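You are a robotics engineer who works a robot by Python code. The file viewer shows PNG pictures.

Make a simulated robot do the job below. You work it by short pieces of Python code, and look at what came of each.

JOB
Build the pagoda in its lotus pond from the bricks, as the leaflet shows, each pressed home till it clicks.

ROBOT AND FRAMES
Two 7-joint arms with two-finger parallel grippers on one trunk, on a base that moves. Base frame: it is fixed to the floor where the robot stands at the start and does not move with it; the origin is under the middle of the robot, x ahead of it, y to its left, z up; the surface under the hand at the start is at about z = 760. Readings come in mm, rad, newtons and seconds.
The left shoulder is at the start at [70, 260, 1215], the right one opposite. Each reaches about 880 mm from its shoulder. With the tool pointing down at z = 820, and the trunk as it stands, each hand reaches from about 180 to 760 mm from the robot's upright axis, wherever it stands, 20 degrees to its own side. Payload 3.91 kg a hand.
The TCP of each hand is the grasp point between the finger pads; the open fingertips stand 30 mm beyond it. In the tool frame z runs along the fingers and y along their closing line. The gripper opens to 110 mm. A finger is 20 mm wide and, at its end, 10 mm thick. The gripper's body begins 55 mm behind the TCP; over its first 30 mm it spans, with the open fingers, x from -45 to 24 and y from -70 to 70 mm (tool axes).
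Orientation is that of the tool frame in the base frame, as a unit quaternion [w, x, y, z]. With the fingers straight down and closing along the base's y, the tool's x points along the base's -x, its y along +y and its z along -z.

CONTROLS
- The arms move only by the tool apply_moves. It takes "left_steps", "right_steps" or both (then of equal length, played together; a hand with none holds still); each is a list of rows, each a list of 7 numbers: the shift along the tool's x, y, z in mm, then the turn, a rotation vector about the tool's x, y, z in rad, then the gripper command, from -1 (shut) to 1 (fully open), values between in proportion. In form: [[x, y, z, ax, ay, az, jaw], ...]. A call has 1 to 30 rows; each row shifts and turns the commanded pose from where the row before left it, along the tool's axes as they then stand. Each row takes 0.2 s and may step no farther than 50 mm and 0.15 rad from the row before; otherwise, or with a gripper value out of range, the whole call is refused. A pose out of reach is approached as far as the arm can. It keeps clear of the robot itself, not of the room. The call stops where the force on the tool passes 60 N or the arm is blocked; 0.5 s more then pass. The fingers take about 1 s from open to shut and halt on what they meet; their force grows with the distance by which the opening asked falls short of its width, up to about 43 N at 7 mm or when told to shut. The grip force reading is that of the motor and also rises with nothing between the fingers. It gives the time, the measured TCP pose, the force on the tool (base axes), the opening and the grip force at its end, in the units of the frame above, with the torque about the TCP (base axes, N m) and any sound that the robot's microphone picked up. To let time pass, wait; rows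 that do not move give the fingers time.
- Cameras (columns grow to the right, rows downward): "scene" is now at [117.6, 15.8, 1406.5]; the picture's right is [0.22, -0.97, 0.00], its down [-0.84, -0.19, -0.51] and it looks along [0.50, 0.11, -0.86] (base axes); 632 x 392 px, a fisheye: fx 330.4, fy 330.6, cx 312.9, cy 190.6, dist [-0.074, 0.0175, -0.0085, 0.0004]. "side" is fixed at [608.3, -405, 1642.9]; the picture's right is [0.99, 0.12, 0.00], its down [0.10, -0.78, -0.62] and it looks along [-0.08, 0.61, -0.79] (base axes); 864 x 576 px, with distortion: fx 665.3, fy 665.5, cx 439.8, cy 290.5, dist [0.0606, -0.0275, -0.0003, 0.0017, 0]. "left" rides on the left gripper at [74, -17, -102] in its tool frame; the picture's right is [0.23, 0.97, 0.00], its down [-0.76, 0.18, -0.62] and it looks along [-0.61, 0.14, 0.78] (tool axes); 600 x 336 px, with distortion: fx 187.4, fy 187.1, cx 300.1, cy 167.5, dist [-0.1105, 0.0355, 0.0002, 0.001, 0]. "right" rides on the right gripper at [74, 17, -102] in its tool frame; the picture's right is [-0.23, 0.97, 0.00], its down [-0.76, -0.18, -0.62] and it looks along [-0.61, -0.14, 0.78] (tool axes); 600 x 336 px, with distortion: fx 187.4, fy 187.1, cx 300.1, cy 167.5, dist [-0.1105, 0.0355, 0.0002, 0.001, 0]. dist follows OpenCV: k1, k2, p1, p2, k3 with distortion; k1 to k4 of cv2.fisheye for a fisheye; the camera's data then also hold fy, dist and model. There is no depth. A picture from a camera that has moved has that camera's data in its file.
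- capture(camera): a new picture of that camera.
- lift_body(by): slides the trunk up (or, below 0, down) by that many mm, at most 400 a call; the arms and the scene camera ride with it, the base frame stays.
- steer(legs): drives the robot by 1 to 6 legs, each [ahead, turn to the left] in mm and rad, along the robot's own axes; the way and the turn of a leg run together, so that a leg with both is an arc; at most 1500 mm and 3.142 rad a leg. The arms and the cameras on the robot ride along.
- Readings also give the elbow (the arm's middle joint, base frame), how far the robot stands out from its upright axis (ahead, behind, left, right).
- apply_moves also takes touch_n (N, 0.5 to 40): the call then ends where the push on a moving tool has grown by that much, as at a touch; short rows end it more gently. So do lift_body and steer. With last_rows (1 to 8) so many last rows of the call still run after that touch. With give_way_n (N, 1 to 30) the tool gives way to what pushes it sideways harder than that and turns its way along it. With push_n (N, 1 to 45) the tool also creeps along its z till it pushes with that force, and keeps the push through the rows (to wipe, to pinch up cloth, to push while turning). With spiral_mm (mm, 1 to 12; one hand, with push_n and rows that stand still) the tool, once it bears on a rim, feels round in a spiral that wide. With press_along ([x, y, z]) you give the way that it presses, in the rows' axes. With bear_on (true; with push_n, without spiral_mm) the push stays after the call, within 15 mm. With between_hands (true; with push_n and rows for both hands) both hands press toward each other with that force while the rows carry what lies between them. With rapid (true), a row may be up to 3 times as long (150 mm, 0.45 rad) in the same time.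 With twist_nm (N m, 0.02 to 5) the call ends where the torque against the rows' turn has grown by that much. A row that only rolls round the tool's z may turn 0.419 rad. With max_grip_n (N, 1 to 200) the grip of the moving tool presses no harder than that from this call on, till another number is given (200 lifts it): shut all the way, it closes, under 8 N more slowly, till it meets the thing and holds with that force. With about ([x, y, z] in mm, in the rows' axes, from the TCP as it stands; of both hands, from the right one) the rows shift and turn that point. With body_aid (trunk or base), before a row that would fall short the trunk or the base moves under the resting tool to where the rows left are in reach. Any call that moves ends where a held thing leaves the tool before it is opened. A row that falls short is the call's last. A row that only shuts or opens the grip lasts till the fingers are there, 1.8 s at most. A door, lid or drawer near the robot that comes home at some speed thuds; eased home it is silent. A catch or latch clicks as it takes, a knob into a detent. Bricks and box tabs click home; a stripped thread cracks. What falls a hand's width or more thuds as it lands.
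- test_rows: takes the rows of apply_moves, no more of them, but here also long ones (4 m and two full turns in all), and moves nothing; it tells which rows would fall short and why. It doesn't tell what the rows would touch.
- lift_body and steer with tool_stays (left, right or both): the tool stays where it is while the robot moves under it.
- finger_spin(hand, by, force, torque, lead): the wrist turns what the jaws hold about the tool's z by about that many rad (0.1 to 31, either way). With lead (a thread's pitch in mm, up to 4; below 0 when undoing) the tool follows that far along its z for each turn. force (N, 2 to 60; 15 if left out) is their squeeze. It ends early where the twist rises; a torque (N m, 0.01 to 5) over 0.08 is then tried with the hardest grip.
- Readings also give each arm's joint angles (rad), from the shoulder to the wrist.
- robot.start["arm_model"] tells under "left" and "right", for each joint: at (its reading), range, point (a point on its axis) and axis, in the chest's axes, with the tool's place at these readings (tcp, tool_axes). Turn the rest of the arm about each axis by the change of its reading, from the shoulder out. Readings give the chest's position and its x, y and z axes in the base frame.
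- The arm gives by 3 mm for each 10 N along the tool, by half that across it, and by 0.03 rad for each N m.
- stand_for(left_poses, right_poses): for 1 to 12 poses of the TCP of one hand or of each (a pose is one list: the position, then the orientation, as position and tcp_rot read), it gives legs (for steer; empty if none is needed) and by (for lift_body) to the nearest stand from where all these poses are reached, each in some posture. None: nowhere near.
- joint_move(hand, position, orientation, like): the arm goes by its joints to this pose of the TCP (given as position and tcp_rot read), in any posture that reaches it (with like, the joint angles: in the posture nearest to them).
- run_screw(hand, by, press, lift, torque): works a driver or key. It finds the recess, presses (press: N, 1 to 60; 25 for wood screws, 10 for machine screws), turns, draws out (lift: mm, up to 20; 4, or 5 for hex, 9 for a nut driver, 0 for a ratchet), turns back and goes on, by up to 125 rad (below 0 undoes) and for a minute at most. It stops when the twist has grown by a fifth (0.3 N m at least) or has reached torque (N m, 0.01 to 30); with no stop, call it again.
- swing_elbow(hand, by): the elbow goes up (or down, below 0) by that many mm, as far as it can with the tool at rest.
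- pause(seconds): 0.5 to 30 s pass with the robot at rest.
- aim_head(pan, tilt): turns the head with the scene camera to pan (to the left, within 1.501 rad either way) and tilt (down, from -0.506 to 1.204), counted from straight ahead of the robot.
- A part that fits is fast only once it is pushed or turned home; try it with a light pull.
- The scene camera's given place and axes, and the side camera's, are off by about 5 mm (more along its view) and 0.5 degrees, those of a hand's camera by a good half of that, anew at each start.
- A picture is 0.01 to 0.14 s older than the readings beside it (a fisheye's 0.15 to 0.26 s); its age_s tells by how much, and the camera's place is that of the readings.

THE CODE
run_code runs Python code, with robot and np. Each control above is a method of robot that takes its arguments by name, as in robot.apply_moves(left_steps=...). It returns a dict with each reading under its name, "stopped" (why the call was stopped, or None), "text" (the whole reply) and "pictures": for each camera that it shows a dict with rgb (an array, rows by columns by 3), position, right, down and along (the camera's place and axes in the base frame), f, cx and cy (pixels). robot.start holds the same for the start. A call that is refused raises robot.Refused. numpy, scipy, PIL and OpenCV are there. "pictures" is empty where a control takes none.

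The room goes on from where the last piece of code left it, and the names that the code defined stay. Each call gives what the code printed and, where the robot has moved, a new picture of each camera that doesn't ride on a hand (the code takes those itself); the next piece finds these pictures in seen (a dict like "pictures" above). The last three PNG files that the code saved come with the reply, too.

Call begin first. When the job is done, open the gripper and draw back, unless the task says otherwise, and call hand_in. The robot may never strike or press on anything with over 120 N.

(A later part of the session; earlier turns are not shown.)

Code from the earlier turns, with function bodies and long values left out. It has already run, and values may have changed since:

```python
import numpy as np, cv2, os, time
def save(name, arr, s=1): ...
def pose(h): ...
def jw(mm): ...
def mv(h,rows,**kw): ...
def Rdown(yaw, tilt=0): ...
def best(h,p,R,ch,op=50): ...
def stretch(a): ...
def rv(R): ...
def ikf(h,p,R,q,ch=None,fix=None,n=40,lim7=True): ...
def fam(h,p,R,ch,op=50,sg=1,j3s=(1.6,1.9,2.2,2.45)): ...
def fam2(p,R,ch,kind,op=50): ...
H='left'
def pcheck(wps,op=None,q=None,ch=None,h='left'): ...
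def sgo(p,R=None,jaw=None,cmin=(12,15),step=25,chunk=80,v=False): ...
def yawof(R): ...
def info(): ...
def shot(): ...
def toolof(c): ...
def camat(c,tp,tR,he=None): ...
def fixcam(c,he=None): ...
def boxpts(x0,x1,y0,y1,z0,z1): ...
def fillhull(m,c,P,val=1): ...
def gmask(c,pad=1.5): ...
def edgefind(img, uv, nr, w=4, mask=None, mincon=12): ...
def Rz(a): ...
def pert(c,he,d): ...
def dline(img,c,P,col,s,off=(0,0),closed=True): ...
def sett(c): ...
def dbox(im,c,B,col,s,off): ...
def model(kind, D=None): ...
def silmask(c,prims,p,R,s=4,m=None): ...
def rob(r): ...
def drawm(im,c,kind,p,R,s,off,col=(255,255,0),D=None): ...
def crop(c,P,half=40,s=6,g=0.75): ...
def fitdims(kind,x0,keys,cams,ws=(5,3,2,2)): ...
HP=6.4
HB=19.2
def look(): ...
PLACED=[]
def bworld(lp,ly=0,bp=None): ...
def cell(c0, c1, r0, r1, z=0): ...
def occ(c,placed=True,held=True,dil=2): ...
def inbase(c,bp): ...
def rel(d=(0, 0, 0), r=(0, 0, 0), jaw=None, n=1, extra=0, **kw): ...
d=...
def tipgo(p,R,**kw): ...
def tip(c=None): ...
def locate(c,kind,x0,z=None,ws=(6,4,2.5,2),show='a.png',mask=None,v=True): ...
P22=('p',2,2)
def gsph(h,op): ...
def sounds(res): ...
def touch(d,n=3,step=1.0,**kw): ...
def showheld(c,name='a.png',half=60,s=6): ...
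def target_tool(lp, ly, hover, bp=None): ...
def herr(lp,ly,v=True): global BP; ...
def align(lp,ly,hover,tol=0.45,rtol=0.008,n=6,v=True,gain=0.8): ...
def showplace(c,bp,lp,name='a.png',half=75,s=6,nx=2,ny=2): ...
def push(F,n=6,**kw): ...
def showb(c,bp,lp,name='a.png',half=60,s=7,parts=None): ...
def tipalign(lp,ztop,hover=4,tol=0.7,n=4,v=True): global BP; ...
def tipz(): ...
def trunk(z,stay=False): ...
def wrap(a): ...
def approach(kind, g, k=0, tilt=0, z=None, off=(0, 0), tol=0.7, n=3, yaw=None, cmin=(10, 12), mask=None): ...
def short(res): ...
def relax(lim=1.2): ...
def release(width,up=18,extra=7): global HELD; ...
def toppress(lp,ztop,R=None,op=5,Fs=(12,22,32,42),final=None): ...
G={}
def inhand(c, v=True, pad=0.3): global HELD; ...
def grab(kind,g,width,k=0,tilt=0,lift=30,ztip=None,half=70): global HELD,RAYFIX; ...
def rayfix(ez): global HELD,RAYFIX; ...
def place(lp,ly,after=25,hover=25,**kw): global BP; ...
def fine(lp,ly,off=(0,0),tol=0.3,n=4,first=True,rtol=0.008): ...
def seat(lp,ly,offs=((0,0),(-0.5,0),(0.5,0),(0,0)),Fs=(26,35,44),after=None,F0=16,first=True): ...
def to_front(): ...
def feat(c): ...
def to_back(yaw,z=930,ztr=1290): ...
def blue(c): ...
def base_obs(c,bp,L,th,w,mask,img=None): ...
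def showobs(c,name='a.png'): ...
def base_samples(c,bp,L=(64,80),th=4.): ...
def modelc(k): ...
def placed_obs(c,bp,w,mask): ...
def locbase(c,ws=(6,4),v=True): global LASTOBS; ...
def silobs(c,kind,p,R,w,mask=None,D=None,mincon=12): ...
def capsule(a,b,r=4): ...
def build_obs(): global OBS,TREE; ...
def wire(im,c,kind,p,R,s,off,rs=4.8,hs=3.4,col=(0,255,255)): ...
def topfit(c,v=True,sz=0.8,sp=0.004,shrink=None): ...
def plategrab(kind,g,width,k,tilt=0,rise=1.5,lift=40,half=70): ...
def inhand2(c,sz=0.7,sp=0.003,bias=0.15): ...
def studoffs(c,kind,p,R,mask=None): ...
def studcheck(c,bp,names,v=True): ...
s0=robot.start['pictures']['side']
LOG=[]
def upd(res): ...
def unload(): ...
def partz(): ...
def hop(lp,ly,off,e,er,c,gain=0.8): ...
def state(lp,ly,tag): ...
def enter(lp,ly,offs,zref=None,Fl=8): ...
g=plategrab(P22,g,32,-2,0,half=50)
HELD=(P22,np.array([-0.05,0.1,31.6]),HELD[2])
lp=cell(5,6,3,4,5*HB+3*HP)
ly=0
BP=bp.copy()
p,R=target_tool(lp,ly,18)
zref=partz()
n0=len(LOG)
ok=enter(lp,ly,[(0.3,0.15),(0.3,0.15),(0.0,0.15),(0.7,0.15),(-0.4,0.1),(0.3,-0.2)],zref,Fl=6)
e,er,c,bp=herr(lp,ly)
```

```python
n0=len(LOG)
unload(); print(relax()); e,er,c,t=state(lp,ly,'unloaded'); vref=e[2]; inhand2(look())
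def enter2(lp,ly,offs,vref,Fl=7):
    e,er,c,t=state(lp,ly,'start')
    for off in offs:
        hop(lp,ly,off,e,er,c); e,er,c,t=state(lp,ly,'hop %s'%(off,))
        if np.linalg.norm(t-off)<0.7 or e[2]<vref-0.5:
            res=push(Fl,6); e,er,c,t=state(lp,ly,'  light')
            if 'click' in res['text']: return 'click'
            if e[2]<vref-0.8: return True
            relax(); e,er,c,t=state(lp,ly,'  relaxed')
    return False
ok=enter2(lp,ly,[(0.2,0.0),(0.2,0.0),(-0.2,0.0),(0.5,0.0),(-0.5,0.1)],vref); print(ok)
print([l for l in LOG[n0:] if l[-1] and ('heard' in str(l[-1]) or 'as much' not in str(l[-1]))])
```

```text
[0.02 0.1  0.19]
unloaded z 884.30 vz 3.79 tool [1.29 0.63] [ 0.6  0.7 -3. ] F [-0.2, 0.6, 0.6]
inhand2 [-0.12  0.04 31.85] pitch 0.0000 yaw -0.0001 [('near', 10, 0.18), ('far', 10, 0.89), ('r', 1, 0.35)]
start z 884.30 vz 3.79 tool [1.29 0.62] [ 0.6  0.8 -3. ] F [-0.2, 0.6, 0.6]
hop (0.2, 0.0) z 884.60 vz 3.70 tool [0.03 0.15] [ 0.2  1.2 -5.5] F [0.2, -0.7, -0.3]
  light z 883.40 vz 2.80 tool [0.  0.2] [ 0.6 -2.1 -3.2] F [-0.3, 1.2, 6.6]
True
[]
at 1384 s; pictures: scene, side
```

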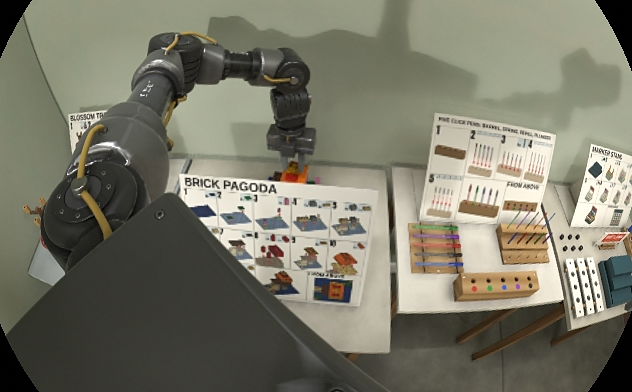

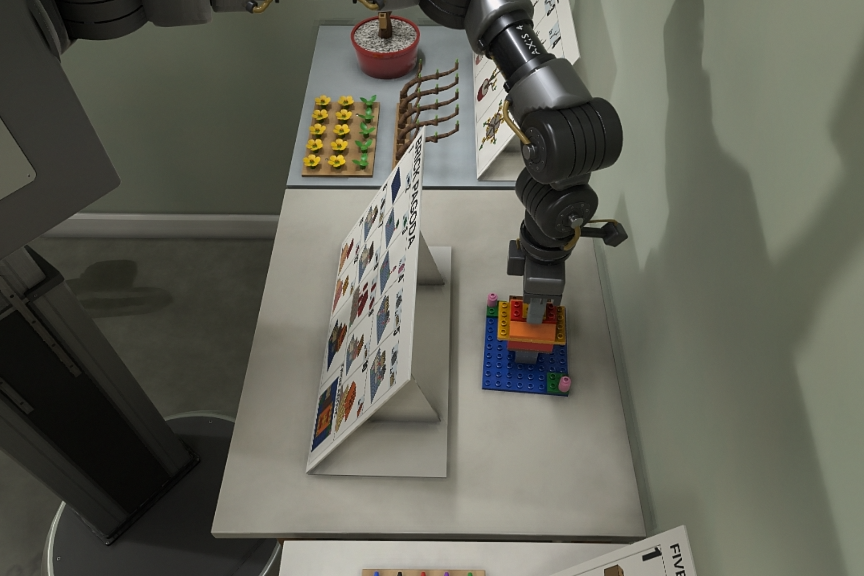

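```python
n0=len(LOG)
for F in(12,18,24):
    res=push(F,7); state(lp,ly,'%d %s'%(F,LOG[-1][-1]))
    if 'click' in res['text']: break
ck='click' in res['text']
if ck:
    res=push(21,5); state(lp,ly,'after %s'%LOG[-1][-1])
    unload(); release(32,up=40); PLACED.append(('yel22',P22,lp,ly))
    c,bp=locbase(look()); BP=bp.copy(); showobs(c,'a.png')
print([l[-1] for l in LOG[n0:] if l[-1]])
```

```text
12 [] z 881.10 vz 0.07 tool [-0.07  0.28] [ 0.3 -2.4 -2.6] F [-0.7, 1.2, 8.6]
18 [] z 880.90 vz -0.07 tool [0.17 0.26] [ 4.5 -8.1 -2.3] F [-1.6, 3.1, 17.5]
24 ['heard: click'] z 880.60 vz -0.48 tool [0.11 0.35] [ 4.4 -9.  -2.3] F [-1.5, 4.4, 24.5]
after [] z 880.60 vz -0.48 tool [0.1  0.34] [ 4.1 -8.8 -3.1] F [-2.7, 3.5, 21.3]
release [-0.21 -0.18  0.66] F [0.1, 0.2, -0.5] T [0.01, -0.02, 0.02] [] 
up F [-0.2, 0.1, -0.5] T [0.0, 0.01, -0.01] [] 
base [671.35 173.39] yaw 0.0353 dz -0.80 n [62, 0, 7, 17] 201 res 0.14 0.29 sd [0.17 0.11]
[['heard: click']]
at 1397 s; pictures: scene, side, a.png
```

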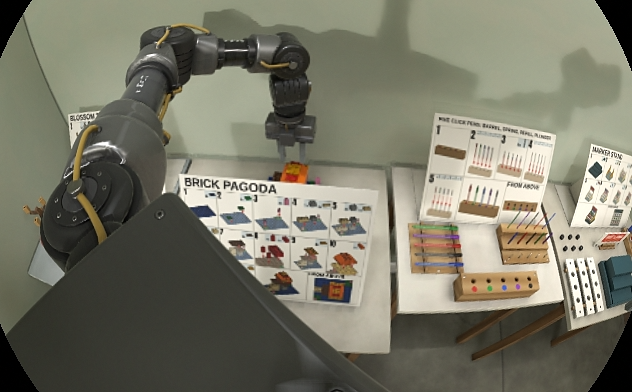

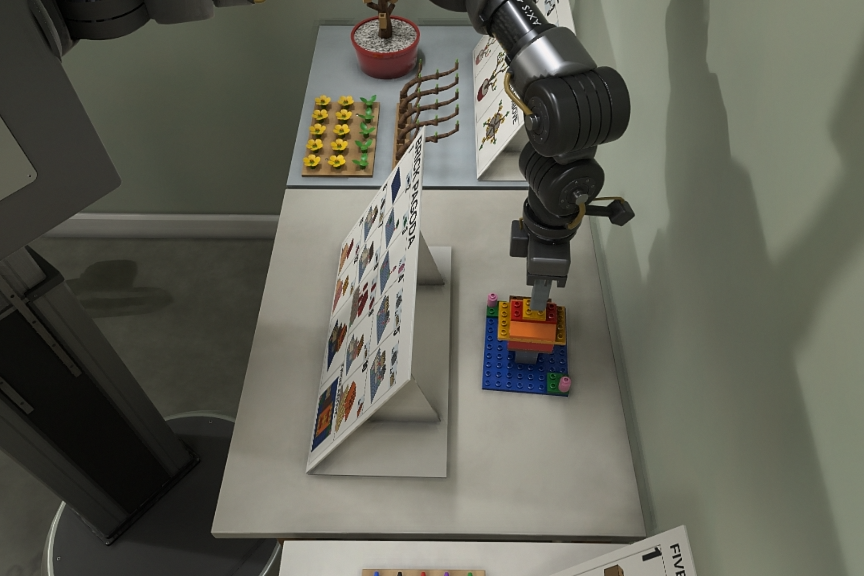

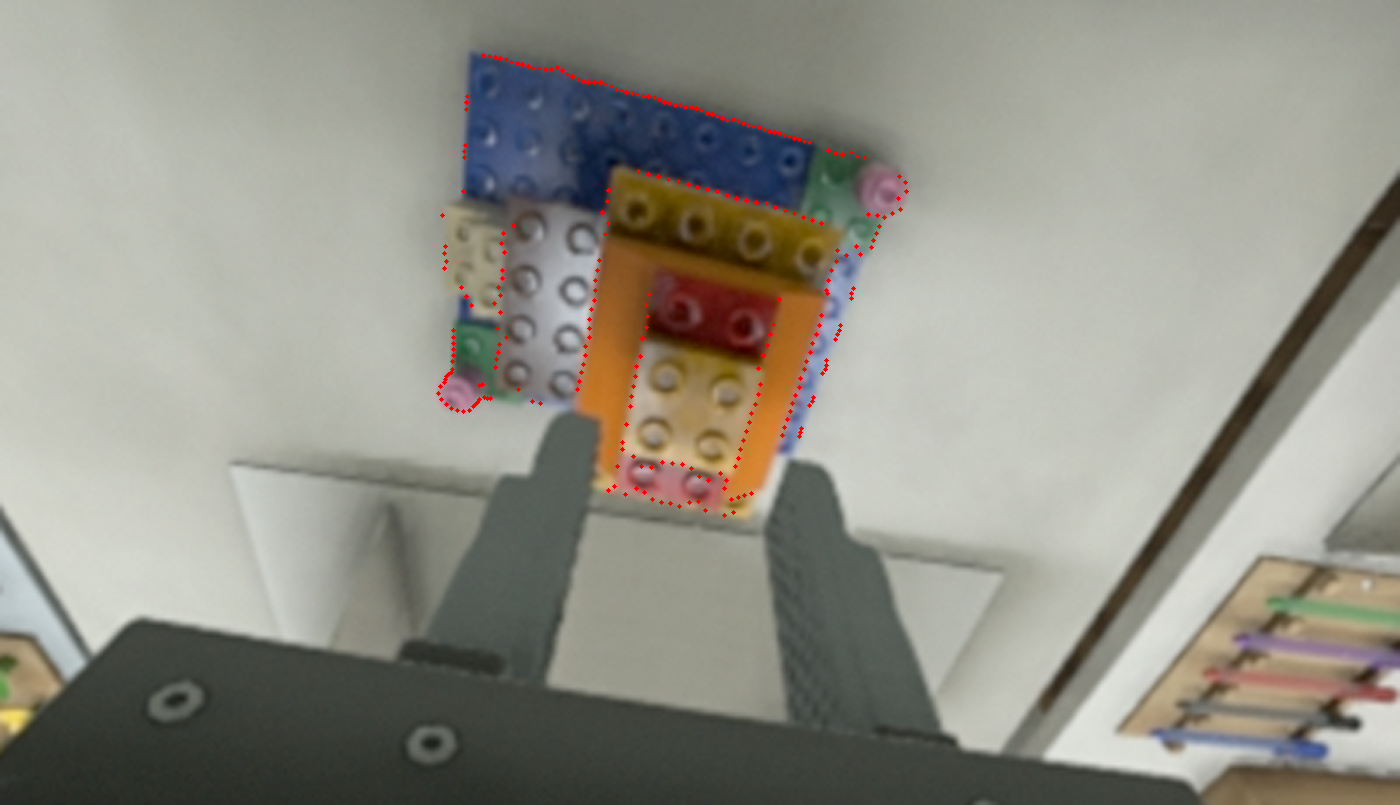

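```python
n0=len(LOG)
mv(H,[[0,0,0,0,0,0,jw(5)]]); R=pose(H)[1]
lpt=np.array([0,-15.,0]); ztop=5*HB+4*HP+4.1
tipgo(bworld((lpt[0],lpt[1],ztop+9))[0],R,step=10)
c,bp=tipalign(lpt,ztop,5,v=False)
res=touch(9,3,0.7); print('touch',short(res),tipz())
for F in(15,28,40):
    res=push(F,6); print(F,short(res),tipz())
unload(); relax(2); rel((0,0,45),n=4)
print([l for l in LOG[n0:] if l[-1]]); info()
```

```text
touch F [0.3, -0.2, 0.7] T [0.0, 0.02, 0.01] [] stopped in row 10 (left hand): the force on the tool changed by as much as was asked; the  [ -0.53 -15.35 126.3 ]
15 F [-0.5, 0.7, 13.6] T [0.02, 0.07, 0.01] []  [ -0.78 -15.41 126.03]
28 F [0.4, 2.5, 28.0] T [0.08, 0.16, -0.01] []  [ -0.68 -15.45 125.87]
40 F [0.6, 5.5, 39.7] T [0.19, 0.17, -0.06] []  [ -0.87 -15.46 126.05]
[(1402.3, [670.9, 157.9, 922.0], [0.3, -0.2, 0.7], [-0.1, -0.1, 1315.4], ["stopped in row 10 (left hand): the force on the tool changed by as much as was asked; the commanded pose now lies on the row's line, as far along as the tool got"])]
pos [671.4, 157.2, 966.2] yaw -3.102 clear (38, 82) q [1.49, 1.04, -1.76, 1.57, -1.31, -0.04, -0.46] F [0.7, -0.2, 0.0] op 5.0 chestz 1319.1
at 1415 s; pictures: scene, side
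```

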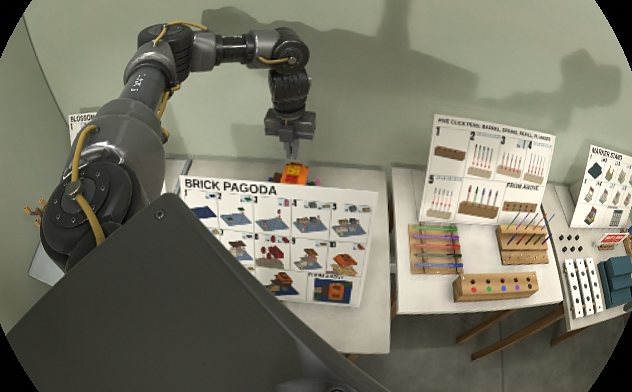

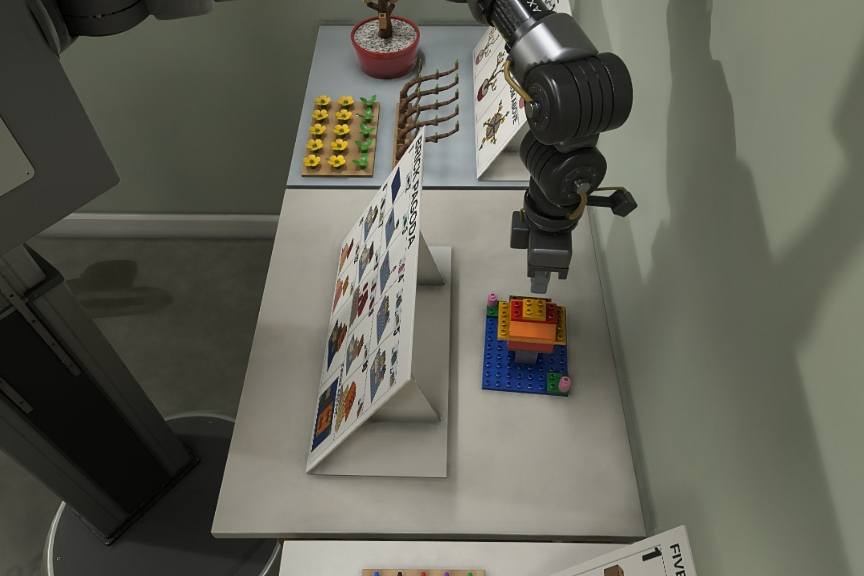

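```python
sgo((690,165,1000),Rdown(-1.6),jaw=1.0); sgo((715,170,985),Rdown(0.03),v=True)
c=look(); im1,off=crop(c,bworld((0,0,50),0,BP)[0],85,5)
sgo((670,300,985),Rdown(-0.8)); 
R=Rdown(-1.0,0.6); p=np.array([700,310,900.])
print(pcheck([(p+[0,0,60],R),(p,R)],110))
sgo(p+[0,0,60],R); sgo(p,R,v=True)
c=look(); im2,off=crop(c,bworld((0,0,55),0,BP)[0],85,5)
s1=robot.capture(camera='side')['pictures']['side']
save('a.png',np.hstack([im1,im2])); save('b.png',s1['rgb'][280:410,465:595],7)
```

```text
pos [715.3, 169.8, 986.7] yaw 0.024 clear (55, 48) q [1.65, 1.0, -1.94, 1.4, -1.27, 0.09, 2.54] F [-0.4, 0.1, -0.2] op 109.9 chestz 1310.2
[([33, 80], 0.0, [1.53, 1.55, -2.08, 1.54, -0.47, 0.27, 1.19]), ([32, 97], 0.0, [1.36, 1.44, -2.18, 1.43, -0.19, 0.3, 1.26])]
pos [697.8, 310.3, 898.9] yaw -0.995 clear (34, 99) q [1.32, 1.45, -2.12, 1.44, -0.21, 0.29, 1.25] F [0.6, -0.2, 0.4] op 109.9 chestz 1319.9
at 1428 s; pictures: scene, side, a.png, b.png
```

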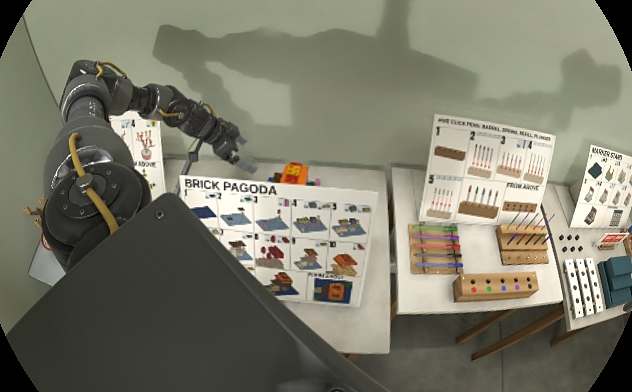

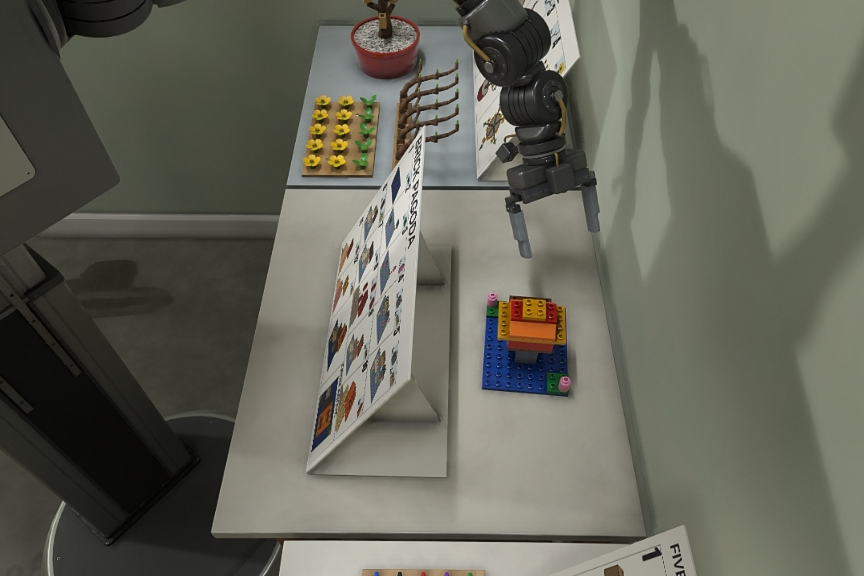

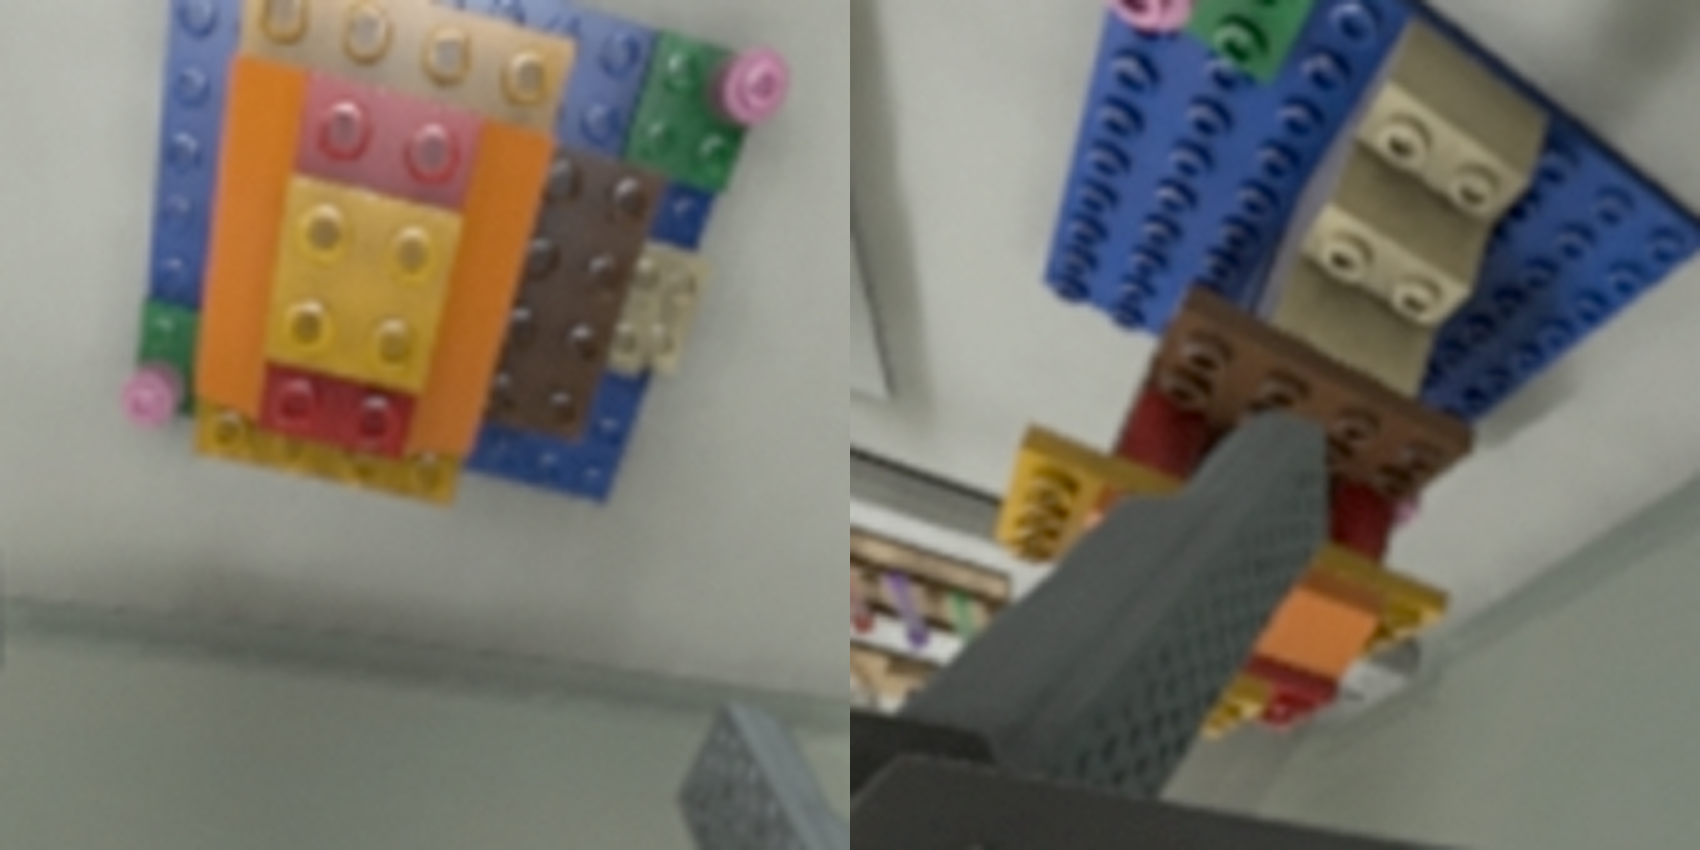

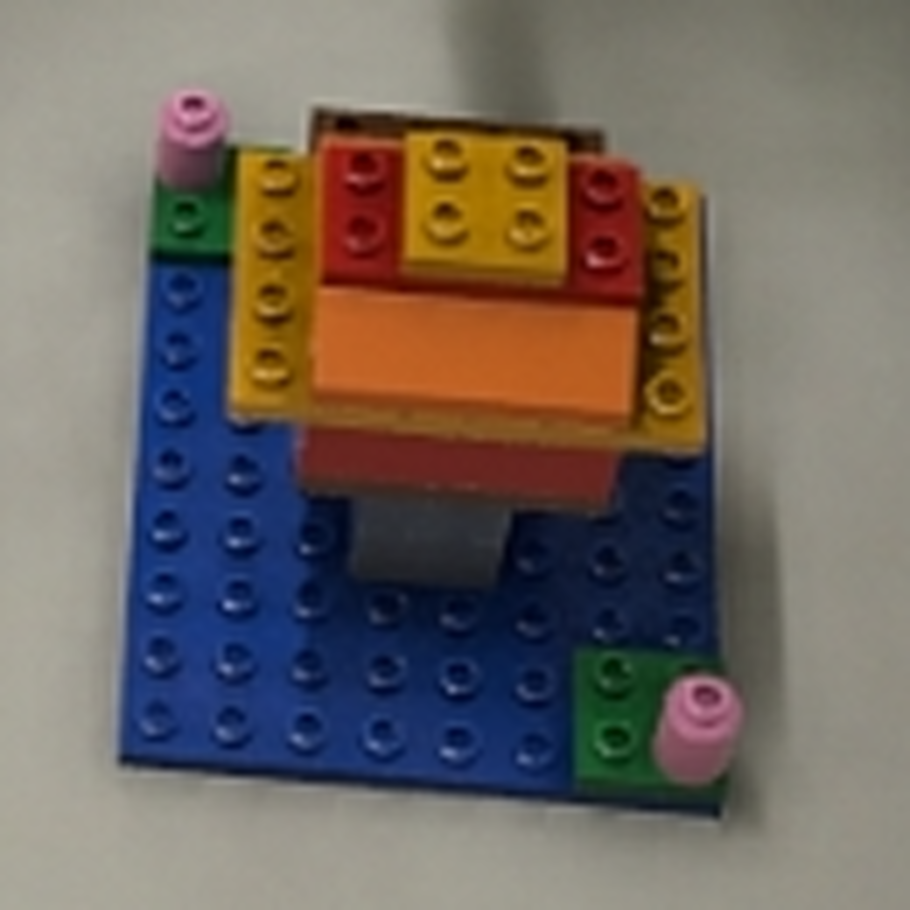

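```python
sgo((680,320,970),Rdown(-1.2,0.3)); sgo((640,330,1040),Rdown(-1.5),v=True)
trunk(1420); sgo((560,330,1170),Rdown(-1.5),v=True)
res=upd(robot.pause(seconds=2.0))
s1=robot.capture(camera='side')['pictures']['side']
save('a.png',np.hstack([s0['rgb'][:,180:700],s1['rgb'][:,180:700]]),1.6)
d=np.abs(cv2.GaussianBlur(s0['rgb'],(3,3),0).astype(int)-cv2.GaussianBlur(s1['rgb'],(3,3),0).astype(int)).max(2)
save('b.png',np.dstack([np.clip(d*3,0,255).astype(np.uint8)]*3),1.4)
print(res['text'])
```

```text
pos [638.9, 331.6, 1038.8] yaw -1.503 clear (81, 98) q [1.83, 1.46, -1.93, 1.68, -1.46, 0.02, 0.83] F [0.4, 1.3, 0.4] op 109.9 chestz 1323.8
Traceback (most recent call last):
  File "code154", line 2, in <module>
    trunk(1420); sgo((560,330,1170),Rdown(-1.5),v=True)
                 ~~~^^^^^^^^^^^^^^^^^^^^^^^^^^^^^^^^^^^
  File "code21", line 20, in sgo
    if 'every row is in reach' not in t['text']: raise RuntimeError(t['text']+str(pc))
                                                 ^^^^^^^^^^^^^^^^^^^^^^^^^^^^^^^^^^^^^
RuntimeError: left hand would fall short: row 2, 3 (row 2: joint 3, 5 at its end (1 is at the shoulder); short by 25.0 mm and 0.0 rad; another posture of the arm reaches the last pose; with body_aid the robot looks for a place from which the rows are in reach)([96, 114], 192.1, [2.44, 1.4, -2.55, 2.01, -1.45, 0.08, 1.15])
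at 1432 s; pictures: scene, side
```

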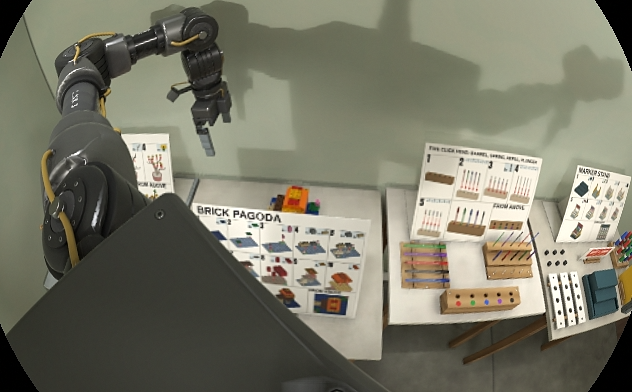

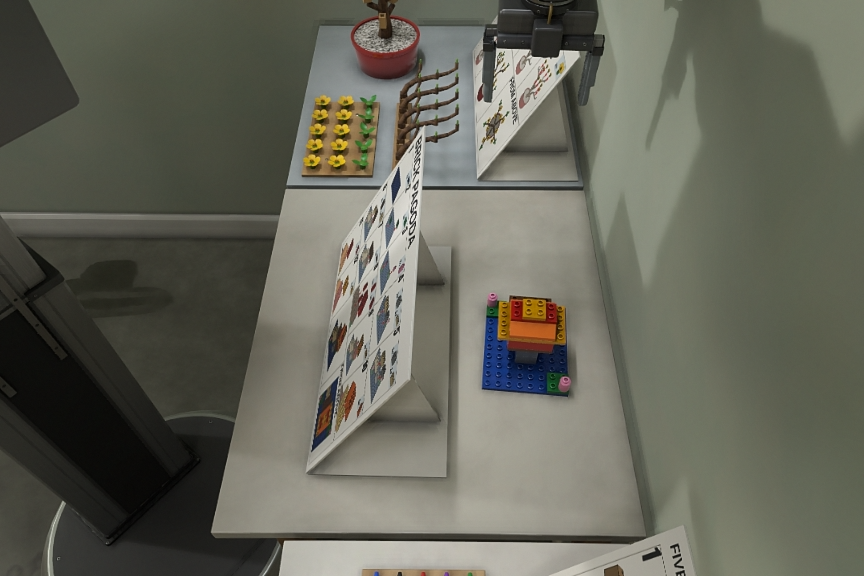

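```python
res=upd(robot.pause(seconds=2.0))
s1=robot.capture(camera='side')['pictures']['side']
save('a.png',np.hstack([s0['rgb'][:,180:700],s1['rgb'][:,180:700]]),1.6)
print(res['text'])
```

```text
t: 1434.3
left_position: [639.5, 331.2, 1135.8]
left_tcp_rot: [0.001, 0.683, 0.731, -0.001]
left_ft_force: [0.1, 0.1, 0.6]
left_mean force: [-0.05, -0.08, 0.24]
left_ft_torque: [0.01, 0.02, 0.02]
left_opening: 109.9
left_grasp_force: 0.0
left_joint angles: [1.845, 1.456, -1.953, 1.676, -1.457, 0.024, 0.829]
left_elbow: [450.0, 468.0, 1427.2]
right_position: [195.8, -503.9, 1301.0]
right_tcp_rot: [0.0, 0.799, 0.602, -0.004]
right_ft_force: [0.6, -0.2, 0.4]
right_mean force: [-0.02, 0.07, -0.18]
right_ft_torque: [0.04, 0.03, 0.03]
right_opening: 110.1
right_grasp_force: 0.0
right_joint angles: [2.375, 0.801, -2.183, 2.176, -1.281, 0.442, -2.14]
right_elbow: [-28.6, -583.4, 1610.5]
trunk travel left (down, up): [-930.0, 10.0]
robot x, y, heading: [0.6, 1.8, -0.547]
stands out: [499.0, 284.0, 694.0, 593.0]
chest position: [1.8, -0.8, 1419.5]
chest axes: [[0.8549, -0.5188, -0.0001], [0.5188, 0.8549, -0.0001], [0.0002, 0.0, 1.0]]
head pan, tilt: [0.75, 0.902]
stops so far: 1, the hardest at 72 N
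at 1434 s; pictures: scene, side, a.png
```

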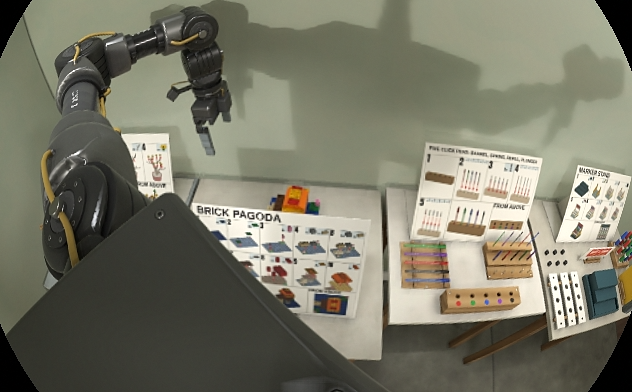

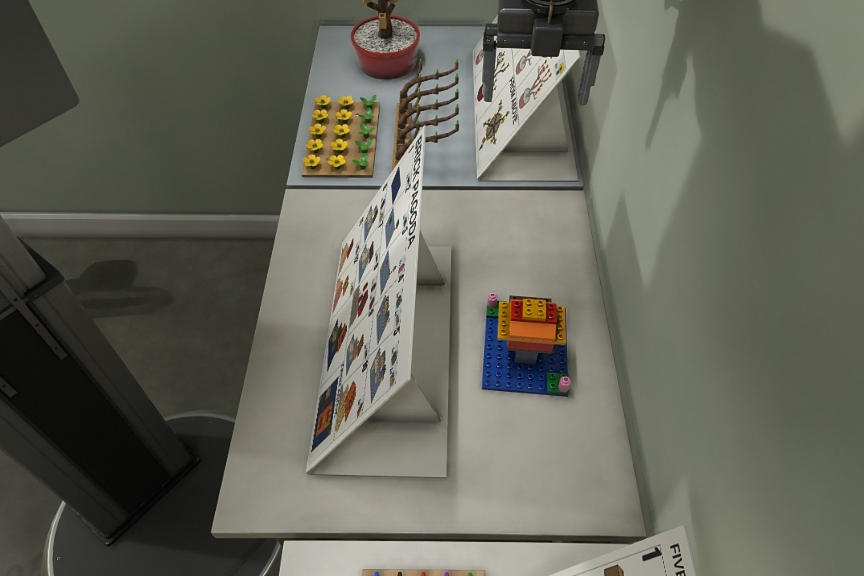

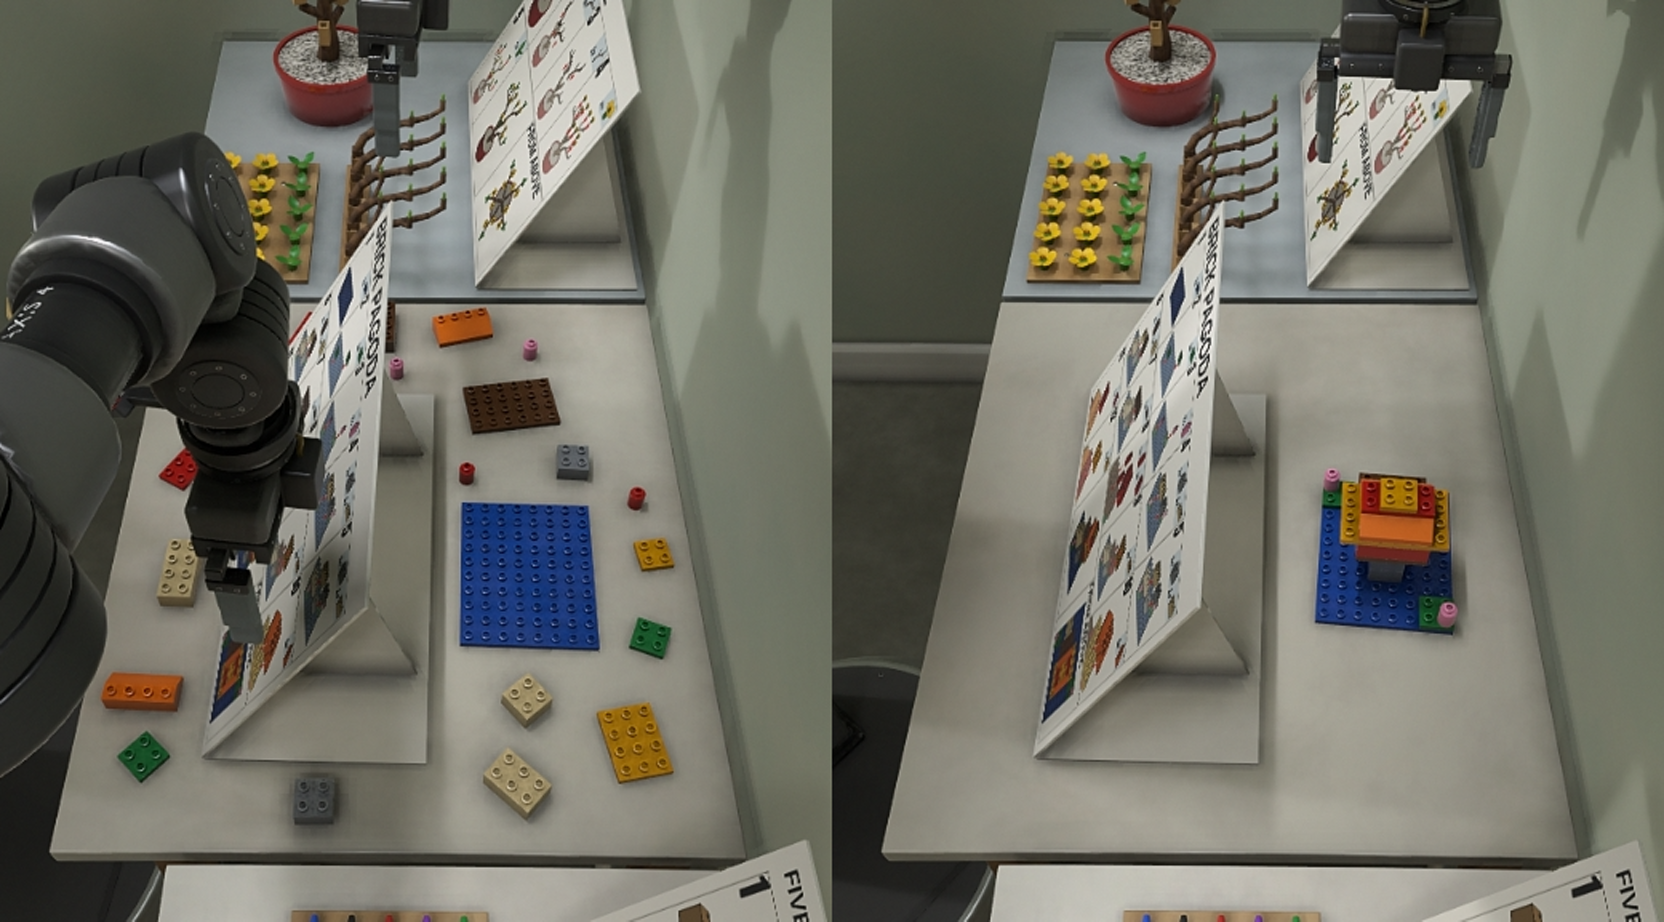

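Request:
hand_in()

```text
Handed in.
```

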